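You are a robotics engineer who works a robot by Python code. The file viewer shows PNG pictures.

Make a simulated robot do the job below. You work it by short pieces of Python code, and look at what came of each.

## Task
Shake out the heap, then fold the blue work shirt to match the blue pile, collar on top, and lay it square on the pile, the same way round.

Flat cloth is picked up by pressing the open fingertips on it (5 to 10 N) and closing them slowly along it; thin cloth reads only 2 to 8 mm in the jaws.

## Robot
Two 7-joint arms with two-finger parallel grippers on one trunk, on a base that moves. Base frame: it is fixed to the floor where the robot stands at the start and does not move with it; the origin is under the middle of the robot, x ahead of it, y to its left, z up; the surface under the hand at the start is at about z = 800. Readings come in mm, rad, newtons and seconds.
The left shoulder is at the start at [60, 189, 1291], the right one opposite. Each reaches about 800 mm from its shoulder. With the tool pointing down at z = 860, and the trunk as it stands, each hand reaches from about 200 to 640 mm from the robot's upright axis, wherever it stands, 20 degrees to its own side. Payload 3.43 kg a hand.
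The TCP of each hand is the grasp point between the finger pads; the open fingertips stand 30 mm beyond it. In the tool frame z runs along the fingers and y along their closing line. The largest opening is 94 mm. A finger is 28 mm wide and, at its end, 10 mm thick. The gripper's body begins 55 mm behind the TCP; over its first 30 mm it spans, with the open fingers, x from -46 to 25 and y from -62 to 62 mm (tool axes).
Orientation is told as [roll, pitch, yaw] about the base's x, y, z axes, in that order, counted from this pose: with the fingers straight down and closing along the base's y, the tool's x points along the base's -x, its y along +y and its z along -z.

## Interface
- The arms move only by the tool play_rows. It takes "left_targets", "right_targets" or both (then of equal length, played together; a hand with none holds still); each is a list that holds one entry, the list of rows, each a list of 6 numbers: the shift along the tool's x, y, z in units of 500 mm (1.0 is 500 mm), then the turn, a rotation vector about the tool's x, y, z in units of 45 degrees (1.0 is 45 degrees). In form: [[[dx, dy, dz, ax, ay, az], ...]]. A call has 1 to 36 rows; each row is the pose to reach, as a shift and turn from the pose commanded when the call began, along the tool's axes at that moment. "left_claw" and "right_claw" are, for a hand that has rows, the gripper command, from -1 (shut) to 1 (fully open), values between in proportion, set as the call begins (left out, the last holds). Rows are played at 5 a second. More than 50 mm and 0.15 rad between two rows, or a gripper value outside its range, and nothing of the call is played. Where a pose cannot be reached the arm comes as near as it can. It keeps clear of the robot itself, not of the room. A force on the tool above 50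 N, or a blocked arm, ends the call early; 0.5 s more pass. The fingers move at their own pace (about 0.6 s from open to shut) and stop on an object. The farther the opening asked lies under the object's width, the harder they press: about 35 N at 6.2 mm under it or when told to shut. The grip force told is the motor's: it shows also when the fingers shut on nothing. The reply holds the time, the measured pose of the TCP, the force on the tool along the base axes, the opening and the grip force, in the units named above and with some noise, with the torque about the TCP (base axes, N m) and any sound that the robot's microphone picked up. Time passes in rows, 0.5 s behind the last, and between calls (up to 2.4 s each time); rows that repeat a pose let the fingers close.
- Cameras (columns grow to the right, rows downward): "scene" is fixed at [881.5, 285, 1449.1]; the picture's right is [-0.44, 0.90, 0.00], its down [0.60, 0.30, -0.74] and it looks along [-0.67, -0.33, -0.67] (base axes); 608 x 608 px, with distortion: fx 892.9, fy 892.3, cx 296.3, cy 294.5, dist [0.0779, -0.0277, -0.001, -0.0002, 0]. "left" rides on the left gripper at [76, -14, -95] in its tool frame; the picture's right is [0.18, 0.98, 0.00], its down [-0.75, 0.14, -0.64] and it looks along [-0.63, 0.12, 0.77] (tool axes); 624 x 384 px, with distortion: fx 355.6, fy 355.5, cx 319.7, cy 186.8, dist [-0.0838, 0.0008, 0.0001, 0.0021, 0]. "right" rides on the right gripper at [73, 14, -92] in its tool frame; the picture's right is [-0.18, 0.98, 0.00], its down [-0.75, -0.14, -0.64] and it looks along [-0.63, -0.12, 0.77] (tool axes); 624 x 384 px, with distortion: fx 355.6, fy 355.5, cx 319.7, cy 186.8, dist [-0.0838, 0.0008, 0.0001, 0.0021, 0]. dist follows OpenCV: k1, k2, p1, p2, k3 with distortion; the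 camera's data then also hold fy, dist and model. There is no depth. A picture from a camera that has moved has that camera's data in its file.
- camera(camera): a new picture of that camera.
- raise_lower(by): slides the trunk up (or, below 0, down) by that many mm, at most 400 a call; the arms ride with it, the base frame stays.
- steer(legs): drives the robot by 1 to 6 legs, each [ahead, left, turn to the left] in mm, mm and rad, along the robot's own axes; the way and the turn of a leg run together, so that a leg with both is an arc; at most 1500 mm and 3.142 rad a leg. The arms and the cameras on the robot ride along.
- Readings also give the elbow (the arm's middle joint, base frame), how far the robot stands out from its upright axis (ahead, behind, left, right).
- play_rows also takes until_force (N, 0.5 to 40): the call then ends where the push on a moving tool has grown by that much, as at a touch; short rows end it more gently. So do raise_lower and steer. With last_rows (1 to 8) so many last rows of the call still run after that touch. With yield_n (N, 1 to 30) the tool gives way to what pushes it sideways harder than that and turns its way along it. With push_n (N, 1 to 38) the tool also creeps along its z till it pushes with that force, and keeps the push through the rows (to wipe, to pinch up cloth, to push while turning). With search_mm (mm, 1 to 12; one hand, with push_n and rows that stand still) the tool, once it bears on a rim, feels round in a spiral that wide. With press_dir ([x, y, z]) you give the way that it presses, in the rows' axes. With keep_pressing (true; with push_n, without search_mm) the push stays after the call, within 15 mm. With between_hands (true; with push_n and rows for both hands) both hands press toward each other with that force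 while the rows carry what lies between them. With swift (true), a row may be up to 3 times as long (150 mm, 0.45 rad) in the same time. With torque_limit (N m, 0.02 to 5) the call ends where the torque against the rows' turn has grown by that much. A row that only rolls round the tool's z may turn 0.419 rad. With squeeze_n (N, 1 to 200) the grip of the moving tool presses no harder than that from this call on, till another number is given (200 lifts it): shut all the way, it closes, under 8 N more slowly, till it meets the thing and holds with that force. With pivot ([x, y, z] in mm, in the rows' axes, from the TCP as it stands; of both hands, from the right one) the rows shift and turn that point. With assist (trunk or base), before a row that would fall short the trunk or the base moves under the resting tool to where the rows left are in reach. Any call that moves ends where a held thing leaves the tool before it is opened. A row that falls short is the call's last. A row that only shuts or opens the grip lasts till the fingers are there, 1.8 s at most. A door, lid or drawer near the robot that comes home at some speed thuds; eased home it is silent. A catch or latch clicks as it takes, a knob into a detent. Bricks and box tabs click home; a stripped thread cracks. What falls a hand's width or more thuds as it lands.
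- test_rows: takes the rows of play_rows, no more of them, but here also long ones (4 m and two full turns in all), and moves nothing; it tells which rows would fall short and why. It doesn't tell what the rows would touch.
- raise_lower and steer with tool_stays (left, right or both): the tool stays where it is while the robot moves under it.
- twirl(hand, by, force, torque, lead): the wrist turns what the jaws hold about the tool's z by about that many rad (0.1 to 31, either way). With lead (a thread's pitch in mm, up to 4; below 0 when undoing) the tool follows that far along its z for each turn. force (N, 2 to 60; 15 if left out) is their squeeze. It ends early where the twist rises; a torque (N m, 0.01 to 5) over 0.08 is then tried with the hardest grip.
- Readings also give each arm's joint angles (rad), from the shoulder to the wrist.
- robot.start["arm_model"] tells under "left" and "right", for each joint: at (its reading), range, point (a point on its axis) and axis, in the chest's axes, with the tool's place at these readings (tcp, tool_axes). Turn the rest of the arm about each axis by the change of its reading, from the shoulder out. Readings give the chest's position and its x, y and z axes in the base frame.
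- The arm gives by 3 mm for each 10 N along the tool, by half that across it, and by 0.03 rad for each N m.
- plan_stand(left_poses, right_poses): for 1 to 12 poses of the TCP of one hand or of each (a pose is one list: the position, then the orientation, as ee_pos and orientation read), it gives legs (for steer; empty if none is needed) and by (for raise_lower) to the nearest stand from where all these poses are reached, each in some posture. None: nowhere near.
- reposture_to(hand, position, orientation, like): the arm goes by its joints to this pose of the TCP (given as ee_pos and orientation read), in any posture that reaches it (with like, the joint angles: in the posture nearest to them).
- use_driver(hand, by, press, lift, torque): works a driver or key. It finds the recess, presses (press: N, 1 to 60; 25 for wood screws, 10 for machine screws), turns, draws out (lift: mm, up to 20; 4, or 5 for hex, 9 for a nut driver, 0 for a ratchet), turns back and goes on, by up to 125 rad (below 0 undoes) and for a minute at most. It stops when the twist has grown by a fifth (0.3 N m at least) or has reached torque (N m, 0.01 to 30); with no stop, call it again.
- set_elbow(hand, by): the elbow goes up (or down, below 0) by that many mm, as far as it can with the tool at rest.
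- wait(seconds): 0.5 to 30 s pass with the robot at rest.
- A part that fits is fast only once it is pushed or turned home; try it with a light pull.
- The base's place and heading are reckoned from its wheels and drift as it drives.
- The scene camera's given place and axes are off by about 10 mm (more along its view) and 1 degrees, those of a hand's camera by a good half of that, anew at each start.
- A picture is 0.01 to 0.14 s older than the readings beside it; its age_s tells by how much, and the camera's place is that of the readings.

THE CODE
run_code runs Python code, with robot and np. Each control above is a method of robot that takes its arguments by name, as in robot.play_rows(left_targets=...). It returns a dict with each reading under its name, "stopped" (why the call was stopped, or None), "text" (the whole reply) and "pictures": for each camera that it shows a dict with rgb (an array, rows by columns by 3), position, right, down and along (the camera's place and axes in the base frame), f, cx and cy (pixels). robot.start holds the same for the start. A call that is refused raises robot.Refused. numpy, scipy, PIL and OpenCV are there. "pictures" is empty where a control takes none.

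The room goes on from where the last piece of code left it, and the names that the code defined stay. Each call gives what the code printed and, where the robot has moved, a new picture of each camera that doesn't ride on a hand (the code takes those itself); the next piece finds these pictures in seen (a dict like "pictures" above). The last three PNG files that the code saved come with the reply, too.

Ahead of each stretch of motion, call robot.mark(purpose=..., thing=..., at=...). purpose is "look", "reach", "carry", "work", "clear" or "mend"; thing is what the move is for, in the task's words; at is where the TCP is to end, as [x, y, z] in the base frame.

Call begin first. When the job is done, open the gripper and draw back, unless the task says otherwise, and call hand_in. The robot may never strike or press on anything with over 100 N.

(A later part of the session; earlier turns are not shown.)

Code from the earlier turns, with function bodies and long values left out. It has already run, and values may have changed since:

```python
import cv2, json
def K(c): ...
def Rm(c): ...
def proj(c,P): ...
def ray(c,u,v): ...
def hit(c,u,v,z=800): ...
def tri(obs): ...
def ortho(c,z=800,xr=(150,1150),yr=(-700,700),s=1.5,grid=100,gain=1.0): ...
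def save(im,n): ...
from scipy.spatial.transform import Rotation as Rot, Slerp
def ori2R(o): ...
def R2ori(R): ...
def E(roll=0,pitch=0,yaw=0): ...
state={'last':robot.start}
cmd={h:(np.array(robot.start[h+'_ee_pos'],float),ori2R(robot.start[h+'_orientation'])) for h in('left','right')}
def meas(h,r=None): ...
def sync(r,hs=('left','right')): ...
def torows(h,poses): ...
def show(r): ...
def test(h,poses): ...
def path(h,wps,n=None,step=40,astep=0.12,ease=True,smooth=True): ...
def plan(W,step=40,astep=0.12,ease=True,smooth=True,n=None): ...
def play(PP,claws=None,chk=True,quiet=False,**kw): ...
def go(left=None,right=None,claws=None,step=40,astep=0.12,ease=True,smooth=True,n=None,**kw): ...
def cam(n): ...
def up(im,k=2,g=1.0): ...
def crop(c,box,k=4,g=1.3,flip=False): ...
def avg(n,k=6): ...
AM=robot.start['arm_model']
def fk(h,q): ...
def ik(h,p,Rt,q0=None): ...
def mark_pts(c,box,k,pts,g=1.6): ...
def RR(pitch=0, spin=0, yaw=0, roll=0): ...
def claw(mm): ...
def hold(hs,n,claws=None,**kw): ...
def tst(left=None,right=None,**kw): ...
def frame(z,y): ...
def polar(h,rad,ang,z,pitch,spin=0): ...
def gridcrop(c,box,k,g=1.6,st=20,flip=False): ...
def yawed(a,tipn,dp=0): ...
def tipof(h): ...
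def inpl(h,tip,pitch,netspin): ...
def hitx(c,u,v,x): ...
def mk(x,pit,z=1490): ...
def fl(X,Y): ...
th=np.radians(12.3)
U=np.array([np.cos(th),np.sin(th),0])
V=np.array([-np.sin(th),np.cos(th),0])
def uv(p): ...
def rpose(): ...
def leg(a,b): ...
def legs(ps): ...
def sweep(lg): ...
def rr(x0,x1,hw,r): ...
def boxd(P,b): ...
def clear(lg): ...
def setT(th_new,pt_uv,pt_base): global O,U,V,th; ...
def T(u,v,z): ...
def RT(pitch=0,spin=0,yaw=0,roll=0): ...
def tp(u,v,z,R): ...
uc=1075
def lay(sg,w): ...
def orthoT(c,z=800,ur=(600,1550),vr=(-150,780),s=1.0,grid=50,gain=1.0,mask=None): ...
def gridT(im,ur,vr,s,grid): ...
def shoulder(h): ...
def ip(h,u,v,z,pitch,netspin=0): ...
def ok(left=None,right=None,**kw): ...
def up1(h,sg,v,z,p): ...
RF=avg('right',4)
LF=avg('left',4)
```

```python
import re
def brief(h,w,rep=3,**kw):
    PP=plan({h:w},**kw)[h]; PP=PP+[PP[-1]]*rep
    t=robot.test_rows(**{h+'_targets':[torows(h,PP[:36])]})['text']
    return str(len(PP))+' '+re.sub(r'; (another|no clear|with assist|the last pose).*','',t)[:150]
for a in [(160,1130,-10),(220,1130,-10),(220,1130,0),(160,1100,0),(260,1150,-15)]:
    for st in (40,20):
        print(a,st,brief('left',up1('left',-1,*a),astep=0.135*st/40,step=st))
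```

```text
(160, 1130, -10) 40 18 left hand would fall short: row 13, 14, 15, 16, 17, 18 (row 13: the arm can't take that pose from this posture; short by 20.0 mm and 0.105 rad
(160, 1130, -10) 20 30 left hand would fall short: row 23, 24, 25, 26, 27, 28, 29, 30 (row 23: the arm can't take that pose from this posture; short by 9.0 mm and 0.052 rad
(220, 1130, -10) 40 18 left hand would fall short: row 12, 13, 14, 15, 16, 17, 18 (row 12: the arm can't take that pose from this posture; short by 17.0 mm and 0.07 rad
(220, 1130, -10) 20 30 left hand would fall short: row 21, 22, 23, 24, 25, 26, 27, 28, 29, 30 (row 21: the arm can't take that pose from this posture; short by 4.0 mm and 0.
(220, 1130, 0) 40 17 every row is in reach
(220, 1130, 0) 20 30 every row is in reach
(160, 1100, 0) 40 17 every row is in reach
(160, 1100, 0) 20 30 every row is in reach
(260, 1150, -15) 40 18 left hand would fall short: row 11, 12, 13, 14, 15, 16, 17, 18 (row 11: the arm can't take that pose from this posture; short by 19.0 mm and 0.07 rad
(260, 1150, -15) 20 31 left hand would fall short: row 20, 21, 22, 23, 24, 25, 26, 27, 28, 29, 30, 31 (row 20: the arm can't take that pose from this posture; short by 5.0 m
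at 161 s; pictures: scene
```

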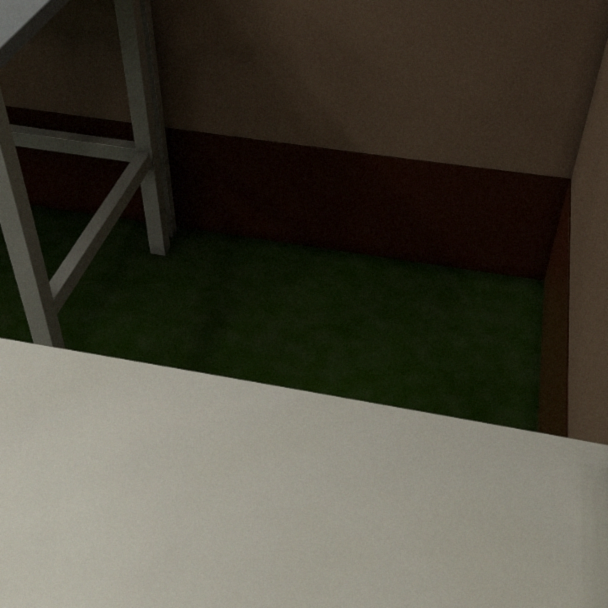

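```python
a=(170,1120,0)
if not ok(up1('left',-1,*a),up1('right',1,*a),astep=0.135): a=(160,1100,0)
r=go(up1('left',-1,*a),up1('right',1,*a),astep=0.135)
RF=avg('right',3); LF=avg('left',3)
robot.mark(purpose='reach',thing='sleeves of the blue work shirt',at=list(T(uc-190,30,1150)))
r=robot.steer(legs=legs([(1075,-300,90)])); sync(r); print(rpose(),r['left_joint angles'],r['right_joint angles'])
RG=avg('right',3); LG=avg('left',3)
def gripmask(c):
    g=c['rgb'].astype(float); m=cv2.GaussianBlur(g,(0,0),1.5)
    blue=(m[...,2]>m[...,0]*1.35)&(m[...,2]>45); lum=m.mean(2)
    return blue|(lum>125)
def mosaic(cs,z=798,ur=(600,1550),vr=(-100,750),s=1.0,gain=1.3,grid=50):
    acc=None
    for c in cs:
        im=orthoT(c,z,ur,vr,s,0,gain); m=gripmask(c); m=cv2.erode(cv2.morphologyEx(m.astype(np.uint8),cv2.MORPH_CLOSE,np.ones((5,5))),np.ones((3,3))); m[235:]=0
        mm=orthoT(dict(c,rgb=np.dstack([m*255]*3)),z,ur,vr,s,0)[...,0]>200
        if acc is None: acc=im*mm[...,None]; have=mm.copy()
        else: acc[mm&~have]=im[mm&~have]; have|=mm
    return gridT(acc,ur,vr,s,grid)
save(mosaic([LG,LF,RG,RF]),'a.png'); save(mosaic([RG,RF,LG,LF]),'b.png')
```

```text
t 164.5 stopped None
  left [1260.2, -47.8, 1150.1] [  0.    0.  102.4] F [-0.3, 0.2, -0.3] gap 29.6 grip 0.0 elb [1268.0, -86.2, 1626.2]
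  right [1634.8, 35.9, 1150.1] [  0.2   0.  102.5] F [-0.1, -0.5, 0.3] gap 30.3 grip 0.0 elb [1644.0, -12.0, 1625.0]
[1075.47716894 -299.68124832    1.57783384] [0.012, 0.536, 0.328, 2.272, 0.075, 0.002, -0.066] [0.012, 0.529, 0.349, 2.222, 0.087, 0.04, -0.124]
at 166 s; pictures: scene, a.png, b.png
```

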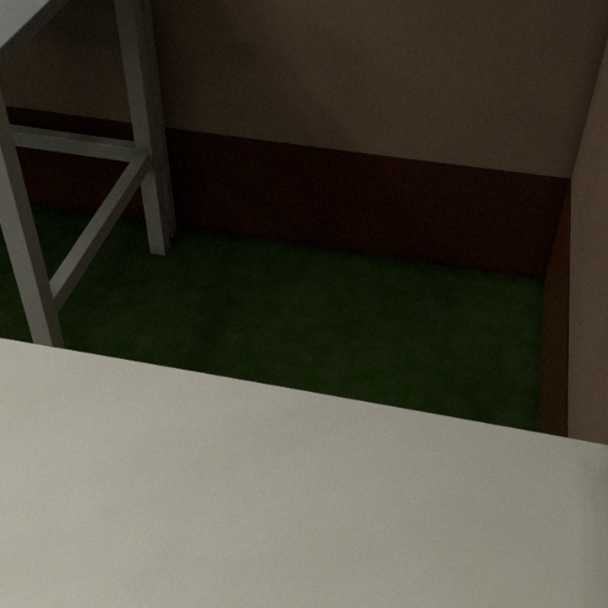

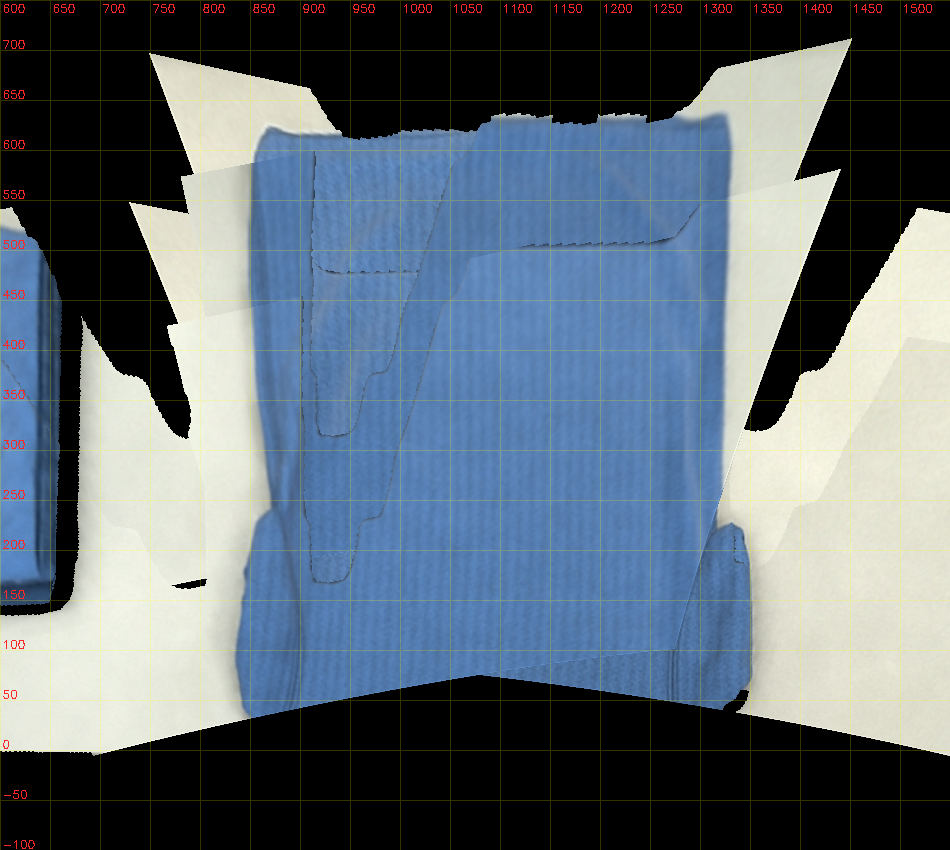

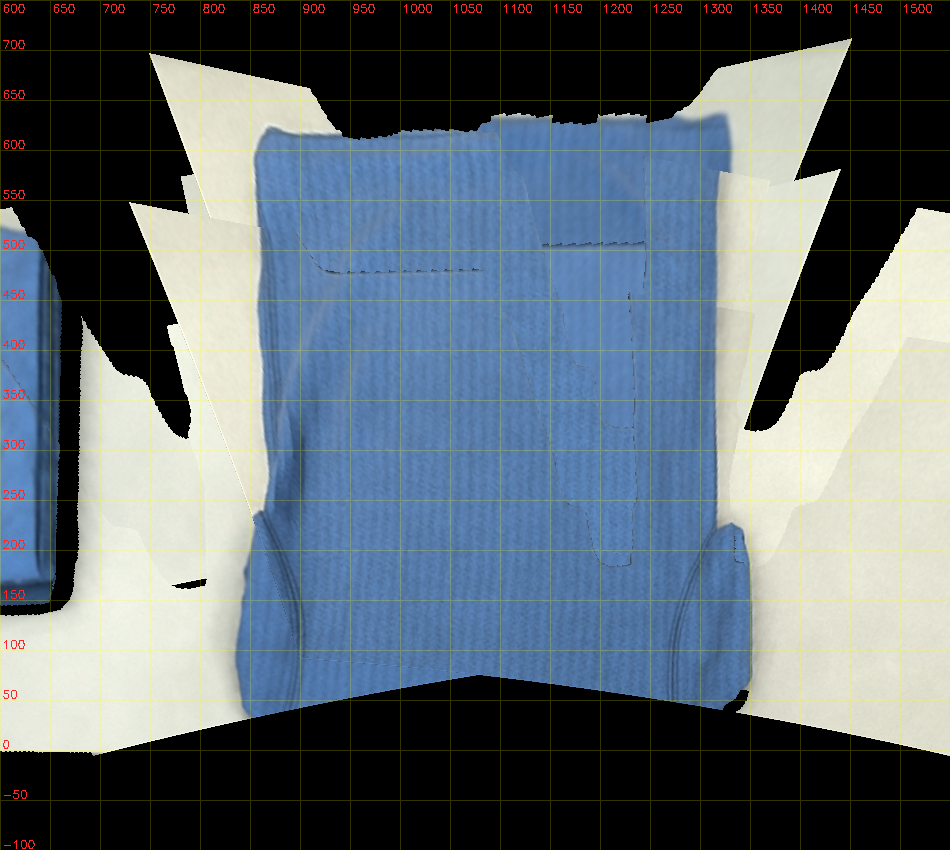

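```python
a=np.hstack([orthoT(LG,805,(780,980),(0,330),0.55,50,1.5),orthoT(RG,805,(780,980),(0,330),0.55,50,1.5),orthoT(LG,805,(1220,1420),(0,330),0.55,50,1.5),orthoT(RG,805,(1220,1420),(0,330),0.55,50,1.5)])
save(a,'a.png')
save(np.hstack([orthoT(LG,838,(330,720),(50,560),0.9,50,1.4),orthoT(LF,838,(330,720),(50,560),0.9,50,1.4)]),'b.png')
```

```text
at 166 s; pictures: a.png, b.png
```

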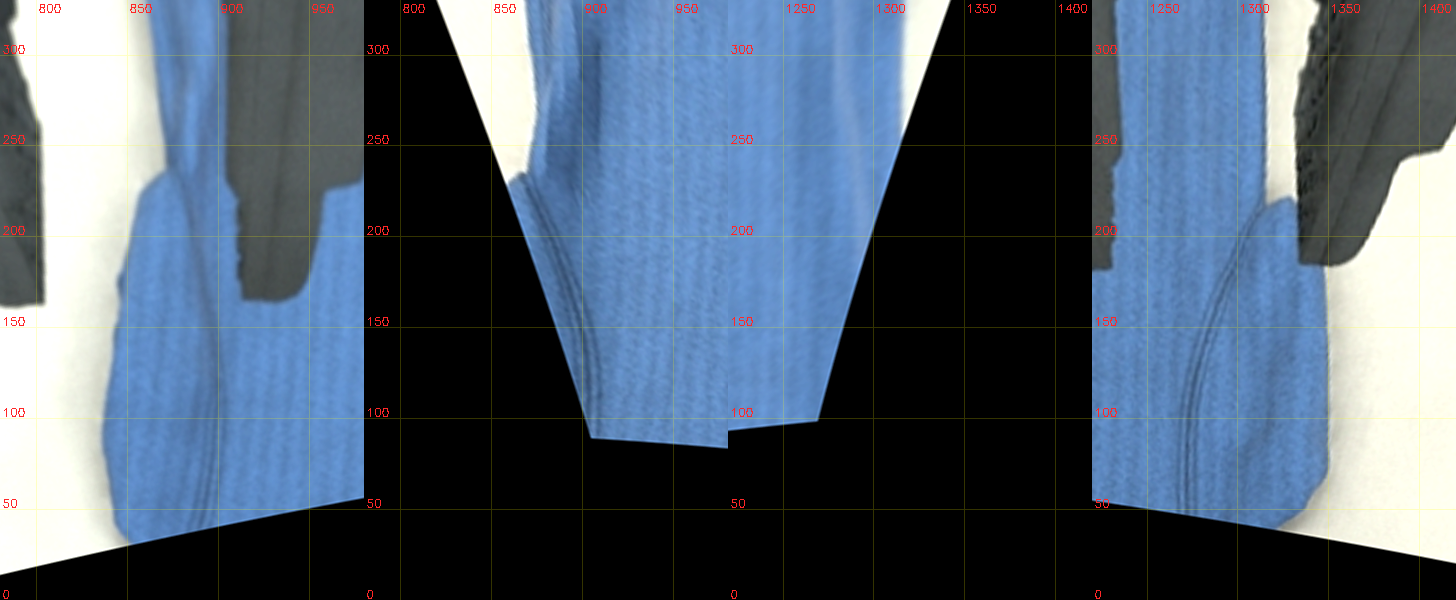

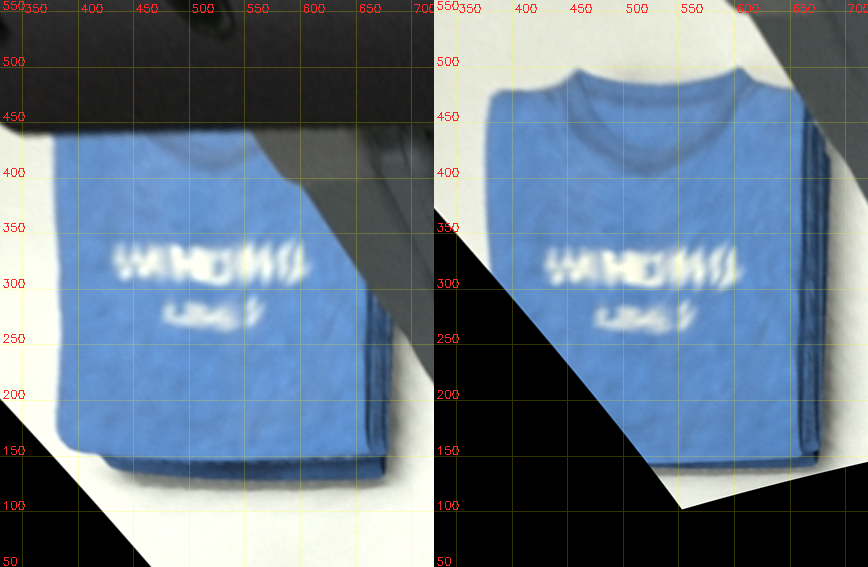

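```python
uc=1086
def relpose(p,Rw,base,cz):
    bu,bv,hd=base; B=T(bu,bv,cz); Rb=Rot.from_euler('z',th+np.radians(90+hd)).as_matrix()
    return Rb.T@(p-B),Rb.T@Rw
def margin(h,pose,base,cz):
    p,Rw=relpose(*pose,base,cz); q,e=ik(h,p,Rw,np.array([0,1.0,0.3,1.2,0,0.5,0.]))
    lo,hi=np.array(AM[h]['range']).T; return q,e,fk(h,q)[2]
for base in [(uc-40,-100,35),(uc-70,-100,35),(uc-60,-110,45),(uc-30,-110,45)]:
  for cz in (1200,1150):
    out=[]
    for h,pose in [('right',tp(uc-228,592,800,RT(18))),('right',tp(uc-140,592,880,RT(18))),('right',tp(uc-60,592,808,RT(15))),('left',tp(uc-228,125,800,RT(0))),('left',tp(uc-55,125,812,RT(0)))]:
        q,e,pt=margin(h,pose,base,cz); out.append(f'e{e:.0f} J4={q[3]:.2f} J5={q[4]:.1f} J6={q[5]:.2f}')
    print(base,cz,' | '.join(out))
```

```text
(1046, -100, 35) 1200 e0 J4=0.56 J5=-0.3 J6=0.72 | e0 J4=1.02 J5=-0.3 J6=0.49 | e0 J4=1.00 J5=-0.2 J6=0.39 | e0 J4=1.78 J5=-0.0 J6=-0.06 | e0 J4=1.67 J5=0.0 J6=0.10
(1046, -100, 35) 1150 e0 J4=0.70 J5=-0.3 J6=0.70 | e0 J4=1.09 J5=-0.3 J6=0.55 | e0 J4=1.10 J5=-0.2 J6=0.42 | e0 J4=1.88 J5=0.1 J6=0.02 | e0 J4=1.78 J5=0.0 J6=0.18
(1016, -100, 35) 1200 e0 J4=0.70 J5=-0.3 J6=0.59 | e0 J4=1.08 J5=-0.3 J6=0.44 | e0 J4=1.04 J5=-0.2 J6=0.35 | e0 J4=1.78 J5=-0.0 J6=-0.06 | e0 J4=1.60 J5=0.0 J6=0.16
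(1016, -100, 35) 1150 e0 J4=0.82 J5=-0.3 J6=0.60 | e0 J4=1.15 J5=-0.2 J6=0.50 | e0 J4=1.14 J5=-0.2 J6=0.39 | e0 J4=1.90 J5=0.1 J6=0.02 | e0 J4=1.73 J5=0.0 J6=0.22
(1026, -110, 45) 1200 e0 J4=0.79 J5=-0.3 J6=0.50 | e0 J4=1.15 J5=-0.3 J6=0.38 | e0 J4=1.10 J5=-0.2 J6=0.30 | e0 J4=1.66 J5=0.0 J6=0.06 | e0 J4=1.56 J5=0.0 J6=0.21
(1026, -110, 45) 1150 e0 J4=0.91 J5=-0.3 J6=0.52 | e0 J4=1.23 J5=-0.3 J6=0.45 | e0 J4=1.20 J5=-0.2 J6=0.34 | e0 J4=1.78 J5=0.0 J6=0.14 | e0 J4=1.67 J5=0.0 J6=0.28
(1056, -110, 45) 1200 e0 J4=0.70 J5=-0.3 J6=0.59 | e0 J4=1.09 J5=-0.3 J6=0.43 | e0 J4=1.06 J5=-0.2 J6=0.33 | e0 J4=1.66 J5=0.0 J6=0.07 | e0 J4=1.64 J5=0.0 J6=0.16
(1056, -110, 45) 1150 e0 J4=0.82 J5=-0.3 J6=0.60 | e0 J4=1.16 J5=-0.3 J6=0.50 | e0 J4=1.16 J5=-0.2 J6=0.37 | e0 J4=1.78 J5=0.0 J6=0.14 | e0 J4=1.71 J5=0.0 J6=0.25
at 166 s; pictures: none, as the robot has not moved
```

```python
def fake(pose,base,cz):
    # the pose that, from the present stand, is equivalent to 'pose' from stand (base,cz)
    p,Rw=relpose(*pose,base,cz); x,y,a=state['last']['robot x, y, heading']; Rb=Rot.from_euler('z',a).as_matrix()
    return (np.array([x,y,state['last']['chest position'][2]])+Rb@p,Rb@Rw)
def testlong(Wd,base,cz):
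    a={h+'_targets':[torows(h,[fake(w,base,cz) for w in ws])] for h,ws in Wd.items()}
    return re.sub(r'; with assist[^\n]*','',robot.test_rows(**a)['text'])
for base in [(uc-25,-110,45),(uc-45,-110,45)]:
    Wd={'left':[tp(851,100,890,RT(0)),tp(851,100,800,RT(0)),tp(951,100,880,RT(0)),tp(1035,100,812,RT(0)),tp(1045,100,900,RT(0))],
        'right':[tp(868,592,890,RT(12)),tp(868,592,800,RT(12)),tp(951,592,870,RT(12)),tp(1020,592,810,RT(8)),tp(1030,592,900,RT(8))]}
    print(base,testlong(Wd,base,1170))
```

```text
(1061, -110, 45) left hand would fall short: row 3, 4, 5 (row 3: the arm would meet the robot's body; short by 44.0 mm and 0.0 rad; no clear posture reaches the last pose from here; it does with the base -100.0 mm ahead and 0.0 to the left
(1041, -110, 45) left hand would fall short: row 3, 4, 5 (row 3: the arm would meet the robot's body; short by 69.0 mm and 0.0 rad; no clear posture reaches the last pose from here; it does with the base -71.0 mm ahead and -71.0 to the left and the trunk moved by -150.0
at 166 s; pictures: scene
```

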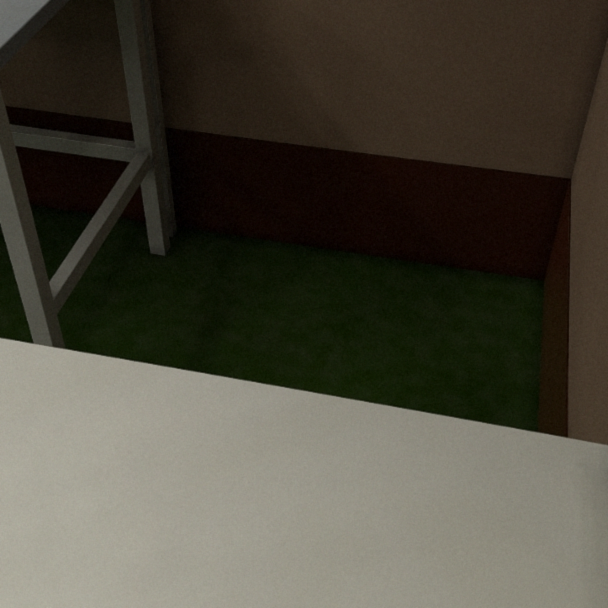

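```python
def short(t): return ' / '.join(re.sub(r'; (another|no clear|with assist|the last pose).*','',l).replace('hand would fall short: ','').replace("(1 is at the shoulder)",'')[:100] for l in t.split('\n'))
def foldW(vn,pn,pf):
    return {'left':[tp(851,vn,890,RT(pn)),tp(851,vn,800,RT(pn)),tp(951,vn,875,RT(pn)),tp(1035,vn,812,RT(pn)),tp(1040,vn,870,RT(pn))],
        'right':[tp(868,592,890,RT(pf)),tp(868,592,800,RT(pf)),tp(951,592,865,RT(pf)),tp(1020,592,810,RT(pf-4)),tp(1025,592,870,RT(pf-4))]}
for base,cz,vn,pn,pf in [((uc-10,-130,45),1170,130,-15,20),((uc-10,-130,45),1250,130,-15,24),((uc-10,-130,30),1170,130,-15,22),((uc+10,-140,40),1200,130,-20,25),((uc-10,-130,55),1170,130,-15,20),((uc+20,-130,55),1170,130,-15,22)]:
    print(base,cz,vn,pn,pf,short(testlong(foldW(vn,pn,pf),base,cz)))
```

```text
(1076, -130, 45) 1170 130 -15 20 left row 4, 5 (row 4: the arm would meet the robot's body; short by 17.0 mm and 0.0 rad
(1076, -130, 45) 1250 130 -15 24 every row is in reach
(1076, -130, 30) 1170 130 -15 22 right row 1, 2, 3 (row 1: joint 6 at its end ; short by 9.0 mm and 0.017 rad
(1096, -140, 40) 1200 130 -20 25 right row 2 (row 2: the arm is stretched; short by 33.0 mm and 0.0 rad
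(1076, -130, 55) 1170 130 -15 20 left row 4, 5 (row 4: the arm would meet the robot's body; short by 55.0 mm and 0.0 rad
(1106, -130, 55) 1170 130 -15 22 left row 4, 5 (row 4: the arm would meet the robot's body; short by 17.0 mm and 0.0 rad
at 166 s; pictures: scene
```

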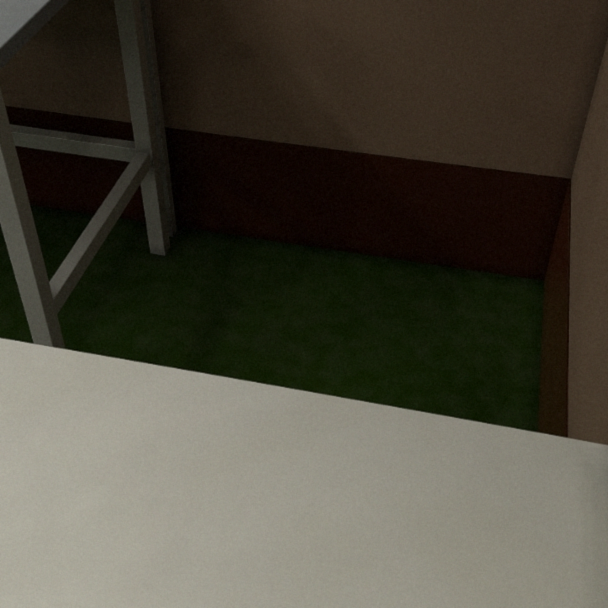

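```python
def foldW(vn,pn,pf):
    return {'left':[tp(851,vn,890,RT(-3)),tp(851,vn,795,RT(-3)),tp(951,vn,875,RT(pn*.7)),tp(1035,vn,812,RT(pn)),tp(1040,vn,870,RT(pn))],
        'right':[tp(868,592,890,RT(pf)),tp(868,592,795,RT(pf)),tp(951,592,865,RT(pf)),tp(1020,592,810,RT(pf-4)),tp(1025,592,870,RT(pf-4))]}
for base in [(uc-10,-130,45),(uc-30,-115,40),(uc-50,-120,35),(uc-30,-130,45)]:
  for cz in (1230,1270):
    print(base,cz,[ (vn,pn,pf,short(testlong(foldW(vn,pn,pf),base,cz))[:75]) for vn,pn,pf in[(115,-15,20)]])
```

```text
(1076, -130, 45) 1230 [(115, -15, 20, "left row 5 (row 5: the arm would meet the robot's body; short by 7.0 mm and")]
(1076, -130, 45) 1270 [(115, -15, 20, 'right row 2 (row 2: the arm is stretched; short by 37.0 mm and 0.0 rad')]
(1056, -115, 40) 1230 [(115, -15, 20, "left row 5 (row 5: the arm would meet the robot's body; short by 7.0 mm and")]
(1056, -115, 40) 1270 [(115, -15, 20, 'right row 2 (row 2: the arm is stretched; short by 21.0 mm and 0.0 rad')]
(1036, -120, 35) 1230 [(115, -15, 20, "left row 5 (row 5: the arm would meet the robot's body; short by 7.0 mm and")]
(1036, -120, 35) 1270 [(115, -15, 20, 'right row 2 (row 2: the arm is stretched; short by 45.0 mm and 0.0 rad')]
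(1056, -130, 45) 1230 [(115, -15, 20, "left row 5 (row 5: the arm would meet the robot's body; short by 7.0 mm and")]
(1056, -130, 45) 1270 [(115, -15, 20, 'right row 2 (row 2: the arm is stretched; short by 13.0 mm and 0.0 rad')]
at 166 s; pictures: scene
```

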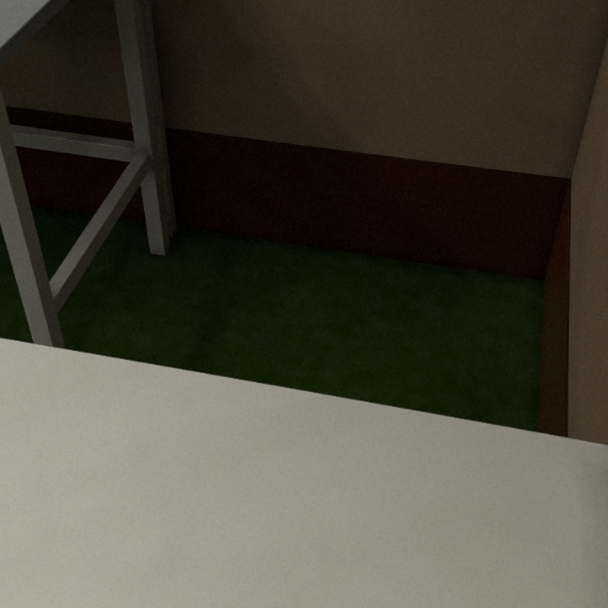

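```python
robot.mark(purpose='reach',thing='left side of the blue work shirt (sleeve and hem corner)',at=list(T(851,115,830)))
r=robot.steer(legs=legs([(1056,-122,90+43)])); sync(r); print(r['stopped'],rpose(),np.degrees(rpose()[2]),uv(tipof('left')),uv(tipof('right')))
Wl=[tp(845,100,870+170,RT(-3))]; Wr=[tp(865,575,870+170,RT(20))]
if ok(Wl,Wr):
    r=go(Wl,Wr,claws={'left':claw(52),'right':claw(44)})
    LH=avg('left',3); RH=avg('right',3)
    r=robot.raise_lower(by=-170); sync(r); show(r); print(r['chest position'],r['left_joint angles'],r['right_joint angles'])
    LI=avg('left',3); RI=avg('right',3)
    save(np.vstack([up(LI['rgb'][240::-1,::-1].copy(),1.6,1.3),up(RI['rgb'][240::-1,::-1].copy(),1.6,1.3)]),'r.png')
    save(np.vstack([np.hstack([orthoT(c,803,(780,1000),(520,720),0.6,50,1.3) for c in (RH,RI)]),np.hstack([orthoT(c,805,(780,1000),(60,300),0.6,50,1.3) for c in (LH,LI)])]),'a.png')
```

```text
None [1053.75953832 -121.3536158     2.31283384] 132.51561794761136 [ 697.  -14. 1121.] [ 974.  252. 1121.]
t 171.6 stopped None
  left [1237.6, -122.2, 1069.8] [ -0.3   3.  102.7] F [0.1, -0.2, -0.1] gap 51.7 grip 0.1 elb [1244.0, -139.9, 1547.1]
  right [1157.5, 334.0, 1067.3] [ -0.3 -19.9 102.8] F [0.1, -0.3, 0.3] gap 44.5 grip 0.1 elb [1327.0, 114.0, 1431.1]
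t 174.2 stopped None
  left [1237.7, -121.8, 900.6] [1.000e-01 3.100e+00 1.028e+02] F [-0.1, -0.2, -0.3] gap 51.7 grip 0.0 elb [1246.0, -141.0, 1377.0]
  right [1156.9, 333.8, 897.1] [ -0.3 -19.9 102.8] F [0.0, 0.0, 0.4] gap 44.5 grip 0.2 elb [1325.9, 114.0, 1259.9]
[1490.8, -293.2, 1242.9] [-0.648, 1.005, 0.042, 2.115, -0.22, 0.03, 0.131] [0.162, 1.328, 0.159, 0.88, -0.394, 0.515, 0.894]
at 174 s; pictures: scene, r.png, a.png
```

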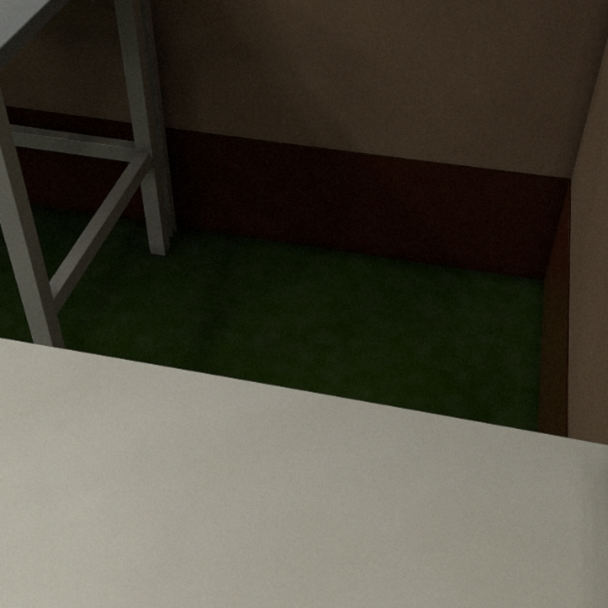

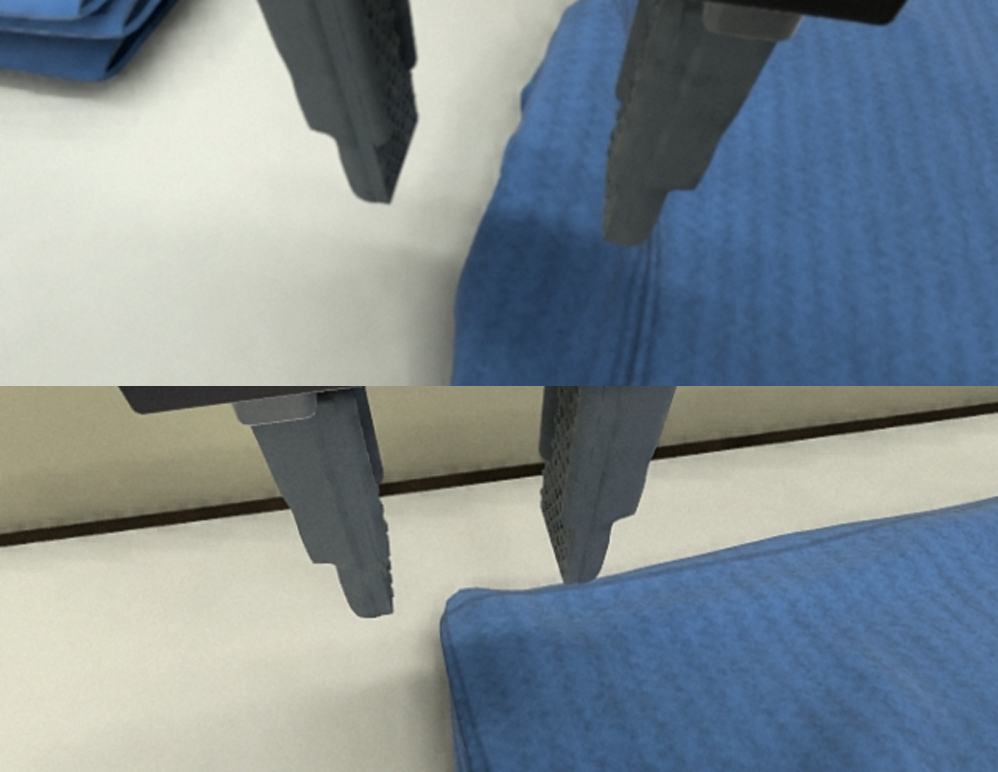

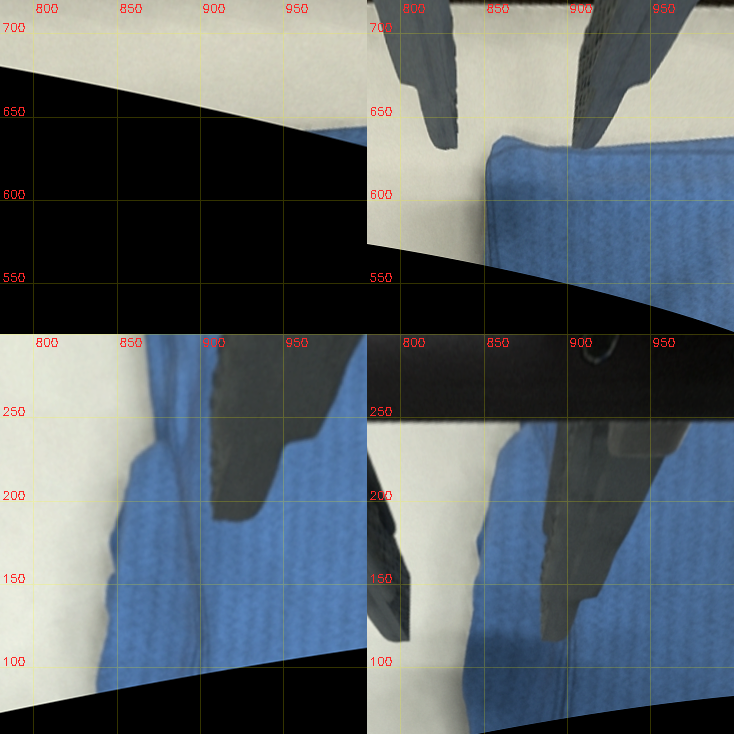

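```python
Rn=RT(-6,0,0,0); Rf=RT(20,0,0,0)
Rn=Rot.from_rotvec(V*np.radians(-3)).as_matrix()@Rn; Rf=Rot.from_rotvec(V*np.radians(-3)).as_matrix()@Rf
print(Rn[:,1]@U,Rn[2,1])
Wl=[tp(855,110,814,Rn)]; Wr=[tp(864,598,816,Rf)]
r=go(Wl,Wr,step=22)
r=hold(['left','right'],5,push_n=6)
print(uv(tipof('left')),uv(tipof('right'))); print(r['text'][-400:])
LJ=cam('left'); RJ=cam('right')
save(np.vstack([up(LJ['rgb'][240::-1,::-1].copy(),1.6,1.3),up(RJ['rgb'][240::-1,::-1].copy(),1.6,1.3)]),'r.png')
```

```text
-0.9986295347545738 -0.05233595624294382
t 176.4 stopped None
  left [1243.5, -111.0, 842.5] [ -2.9   5.8 102.1] F [0.1, 0.2, -0.4] gap 51.7 grip 0.1 elb [1239.0, -123.1, 1318.8]
  right [1149.4, 354.4, 843.8] [ -2.8 -20.  103.3] F [0.0, -0.3, 0.5] gap 44.5 grip 0.1 elb [1331.0, 110.0, 1160.1]
t 177.6 stopped None
  left [1244.2, -111.5, 835.3] [ -2.9   5.8 102.1] F [0.1, 0.3, 0.0] gap 51.7 grip 0.0 elb [1240.0, -121.9, 1311.0]
  right [1148.9, 356.2, 839.0] [ -2.7 -20.  103.3] F [-0.1, 0.1, 0.7] gap 44.5 grip 0.0 elb [1335.1, 107.1, 1142.0]
[855. 109. 805.] [863. 599. 811.]
0.0 rad)
left joints allow a turn about the tool's z of: [2.618, -3.665]
right joints allow a turn about the tool's z of: [0.524, 0.0]
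trunk travel left (down, up): [-815.0, 175.0]
robot x, y, heading: [1489.9, -295.7, 2.531]
stands out: [700.0, 260.0, 280.0, 380.0]
chest position: [1490.6, -292.9, 1242.9]
chest axes: [[-0.8187, 0.5742, -0.0024], [-0.5742, -0.8187, 0.0011], [-0.0013, 0.0023, 1.0]]
at 178 s; pictures: scene, r.png
```

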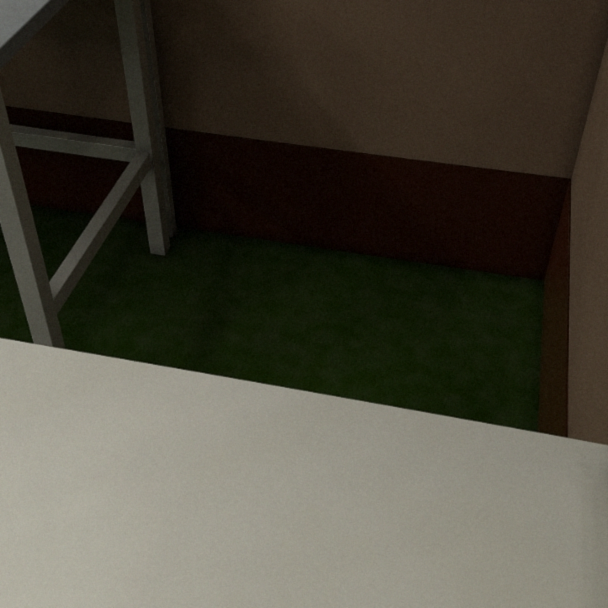

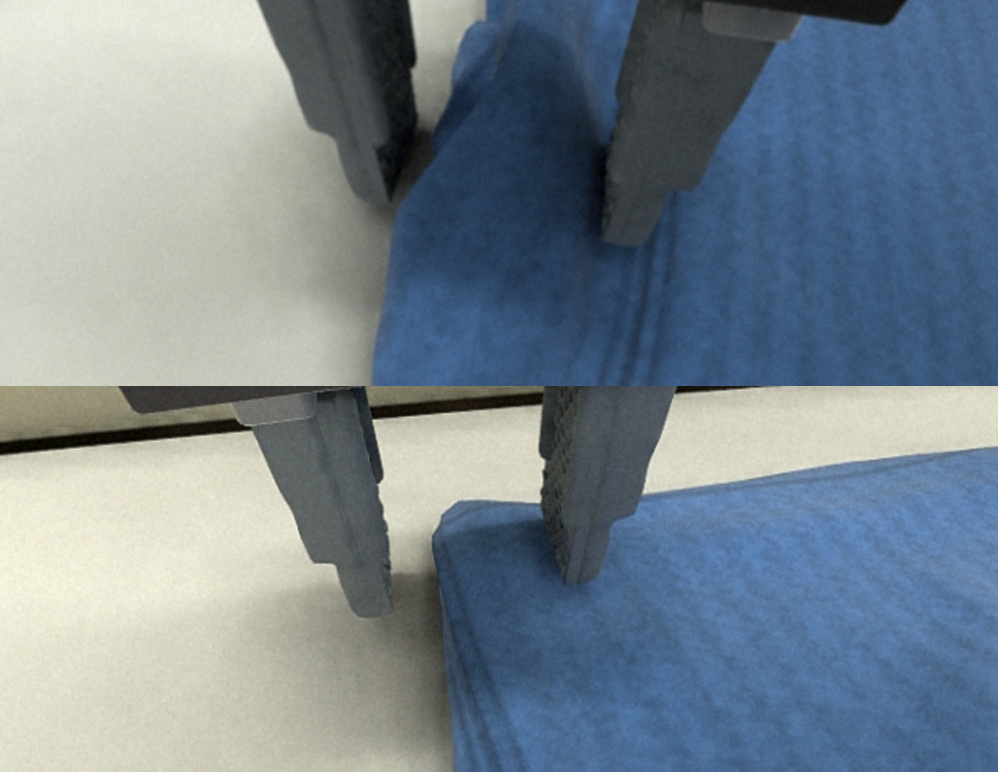

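```python
r=hold(['left','right'],9,push_n=6)
print(uv(tipof('left')),uv(tipof('right'))); print(r['text'][:200])
```

```text
t 178.4 stopped None
  left [1244.5, -111.3, 833.6] [ -2.9   5.8 102.1] F [-0.3, 0.0, 0.3] gap 51.7 grip 0.1 elb [1240.1, -120.8, 1309.9]
  right [1149.7, 356.4, 837.7] [ -2.7 -20.  103.2] F [-0.2, -0.2, 0.5] gap 44.5 grip 0.1 elb [1340.0, 103.0, 1124.0]
[856. 109. 804.] [864. 599. 810.]
t: 178.4
left_ee_pos: [1244.5, -111.3, 833.6]
left_orientation: [-0.051, 0.101, 1.782]
left_wrist_force: [-0.3, 0.0, 0.3]
left_torque: [0.05, -0.02, 0.0]
left_finger_gap: 51.7
left_grip_force: 0.1
lef
at 179 s; pictures: scene
```

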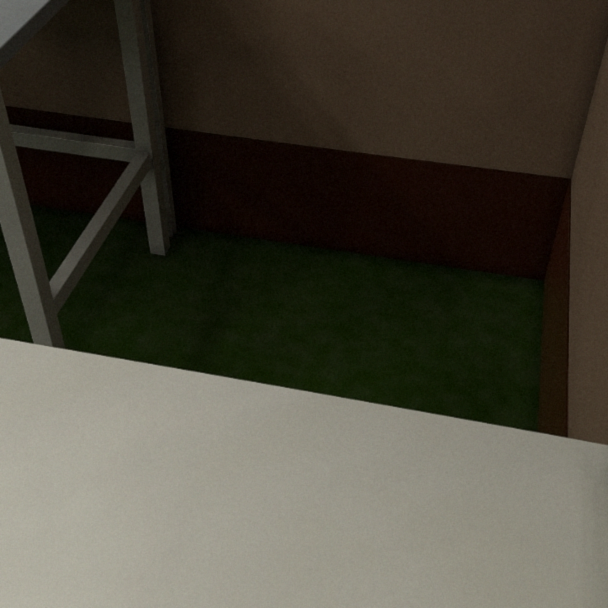

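```python
print(r['text'])
```

```text
t: 178.4
left_ee_pos: [1244.5, -111.3, 833.6]
left_orientation: [-0.051, 0.101, 1.782]
left_wrist_force: [-0.3, 0.0, 0.3]
left_torque: [0.05, -0.02, 0.0]
left_finger_gap: 51.7
left_grip_force: 0.1
left_joint angles: [-0.648, 1.182, 0.138, 1.85, 0.49, 0.084, -0.59]
left_elbow: [1240.1, -120.8, 1309.9]
right_ee_pos: [1149.7, 356.4, 837.7]
right_orientation: [-0.047, -0.349, 1.801]
right_wrist_force: [-0.2, -0.2, 0.5]
right_torque: [0.01, -0.03, -0.04]
right_finger_gap: 44.5
right_grip_force: 0.1
right_joint angles: [0.169, 1.916, -0.143, 0.267, -0.302, 0.846, 0.74]
right_elbow: [1340.0, 103.0, 1124.0]
right hand out of reach, approached as far as the arm can: row 1 (row 1: the arm is stretched; short by 0.0 mm and 0.0 rad)
left joints allow a turn about the tool's z of: [2.618, -3.665]
right joints allow a turn about the tool's z of: [2.269, 0.0]
trunk travel left (down, up): [-815.0, 175.0]
robot x, y, heading: [1489.9, -295.7, 2.531]
stands out: [700.0, 260.0, 280.0, 380.0]
chest position: [1490.6, -292.9, 1243.6]
chest axes: [[-0.8187, 0.5742, -0.0023], [-0.5742, -0.8187, 0.0012], [-0.0012, 0.0023, 1.0]]
at 179 s; pictures: none, as the robot has not moved
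```

```python
Rf=Rot.from_rotvec(V*np.radians(-3)).as_matrix()@RT(25)
r=go(right=[tp(864,598,811,Rf)],n=2,quiet=True)
r=hold(['left','right'],7,push_n=6)
print(uv(tipof('left')),uv(tipof('right'))); print([l for l in r['text'].split('\n') if 'reach' in l or 'push' in l or 'press' in l])
```

```text
t 181.1 stopped None
  left [1244.3, -111.5, 831.3] [ -3.    5.6 102. ] F [1.0, 0.9, 5.1] gap 51.3 grip 0.1 elb [1238.8, -122.0, 1306.8]
  right [1150.1, 356.4, 830.7] [ -3.6 -24.7 104. ] F [0.8, -1.6, 3.5] gap 44.5 grip 0.1 elb [1328.0, 107.1, 1157.0]
[855. 109. 801.] [865. 601. 803.]
[]
at 181 s; pictures: scene
```

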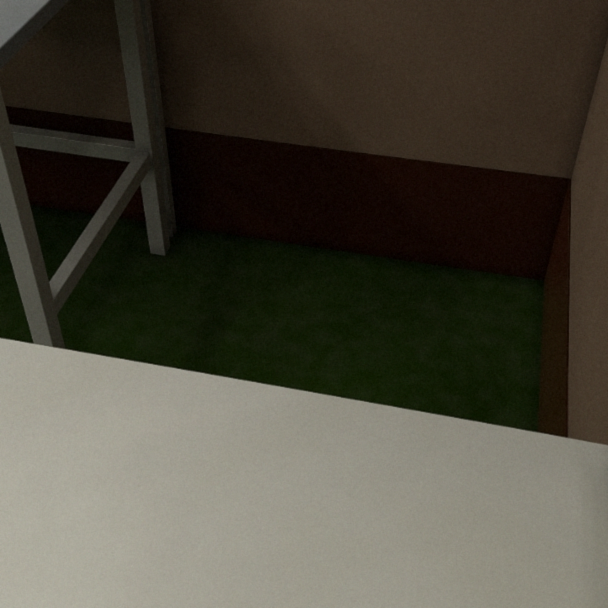

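```python
def pinch(sh,push=6,n=7):
    fr=[0.3,0.6,0.85,1]+[1]*(n-4)
    PP={h:[(cmd[h][0]+f*np.asarray(d),cmd[h][1]) for f in fr] for h,d in sh.items()}
    return play(PP,{h:-1 for h in sh},chk=False,push_n=push,squeeze_n=34)
def two(cs,k=1.6,g=1.3): return np.vstack([up(c['rgb'][240::-1,::-1].copy(),k,g) for c in cs])
r=pinch({'left':18*U,'right':16*U})
print(uv(tipof('left')),uv(tipof('right')))
LJ=cam('left'); RJ=cam('right'); save(two([LJ,RJ]),'r.png')
```

```text
t 182.7 stopped None
  left [1261.6, -107.9, 832.3] [ -3.2   5.7 101.9] F [-1.1, 0.0, 3.7] gap 8.2 grip 26.8 elb [1255.0, -119.0, 1308.2]
  right [1164.6, 360.4, 831.3] [ -3.4 -25.  104. ] F [-0.6, -2.0, 7.4] gap 2.4 grip 35.0 elb [1331.2, 114.9, 1176.9]
[873. 108. 802.] [880. 602. 804.]
at 183 s; pictures: scene, r.png
```

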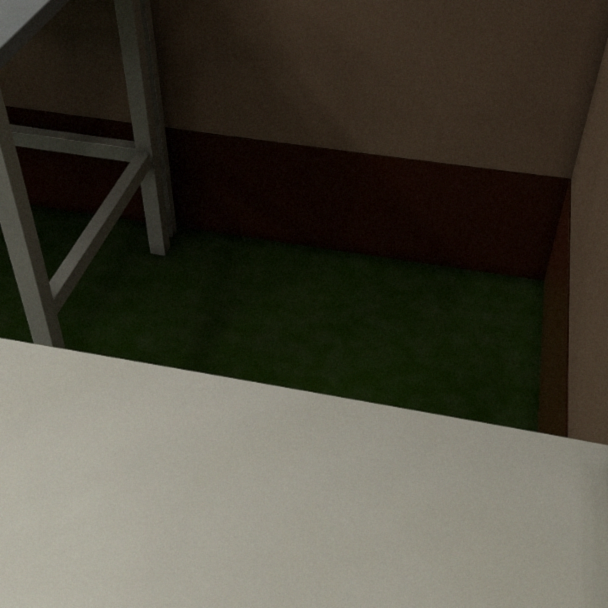

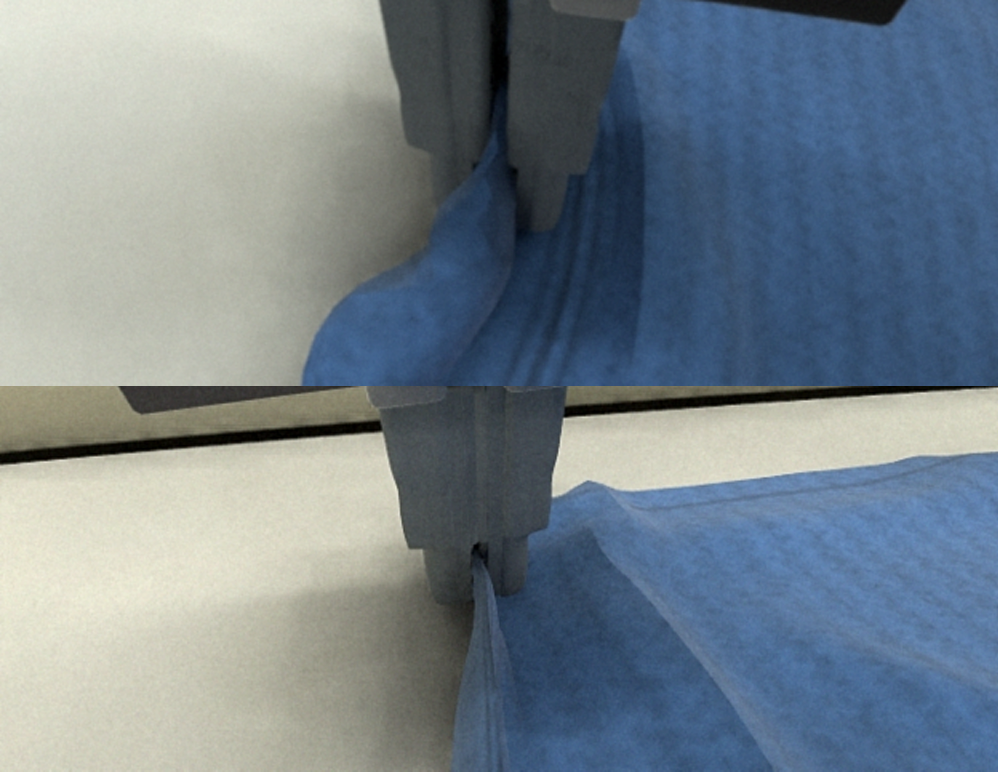

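```python
robot.mark(purpose='work',thing='blue work shirt (fold the left side in)',at=list(T(1028,110,845)))
Wl=[tp(882,109,835,RT(-7)),tp(915,109,875,RT(-9)),tp(948,109,892,RT(-10))]
Wr=[tp(886,602,835,RT(25)),tp(915,602,868,RT(24)),tp(948,602,882,RT(23))]
r=go(Wl,Wr,step=16)
LJ=cam('left'); RJ=cam('right'); save(two([LJ,RJ]),'r.png')
```

```text
t 185.4 stopped None
  left [1335.6, -88.6, 919.4] [  0.3  10.2 102.5] F [0.1, 0.3, -0.6] gap 8.2 grip 26.9 elb [1331.0, -128.1, 1385.1]
  right [1233.2, 376.1, 906.7] [-1.000e-01 -2.310e+01  1.023e+02] F [0.1, -0.4, 0.0] gap 2.4 grip 35.5 elb [1364.9, 143.0, 1292.9]
at 186 s; pictures: scene, r.png
```

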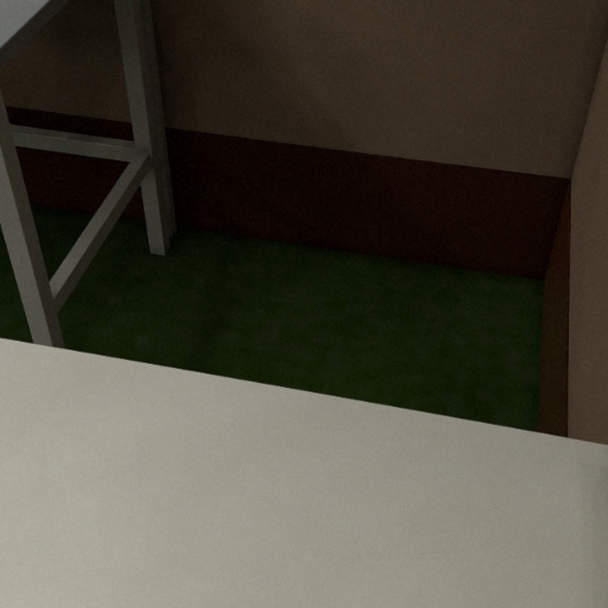

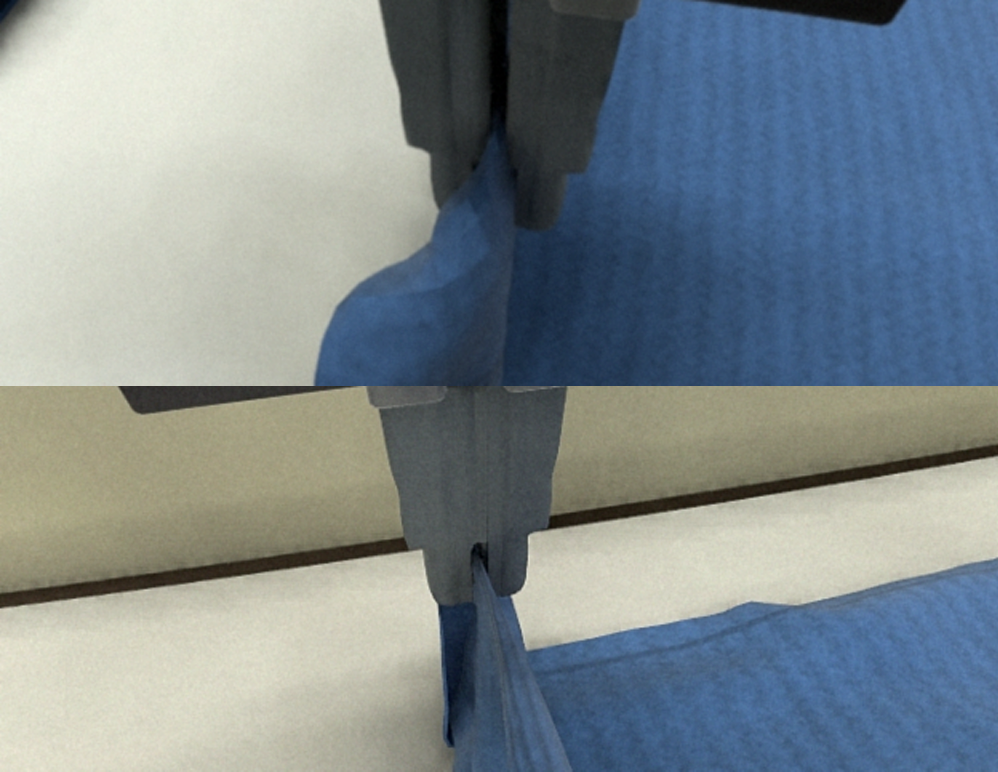

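```python
Wl=[tp(990,109,872,RT(-12)),tp(1018,109,838,RT(-14)),tp(1026,109,818,RT(-15))]
Wr=[tp(990,602,865,RT(21)),tp(1018,602,834,RT(19)),tp(1026,602,815,RT(18))]
r=go(Wl,Wr,step=16)
LJ=avg('left',2); RJ=avg('right',2); save(two([LJ,RJ]),'r.png')
save(np.hstack([orthoT(RJ,808,(880,1140),(500,720),0.6,50,1.3),orthoT(LJ,812,(880,1140),(30,250),0.6,50,1.3)]),'a.png')
```

```text
t 187.7 stopped None
  left [1411.2, -69.3, 844.7] [  0.   15.3 102.5] F [-0.1, 0.3, 0.1] gap 8.2 grip 26.8 elb [1386.1, -105.0, 1302.0]
  right [1308.0, 395.4, 841.5] [-1.000e-01 -1.800e+01  1.025e+02] F [-0.3, -0.1, 1.6] gap 2.4 grip 34.6 elb [1404.0, 174.3, 1246.0]
at 188 s; pictures: scene, r.png, a.png
```

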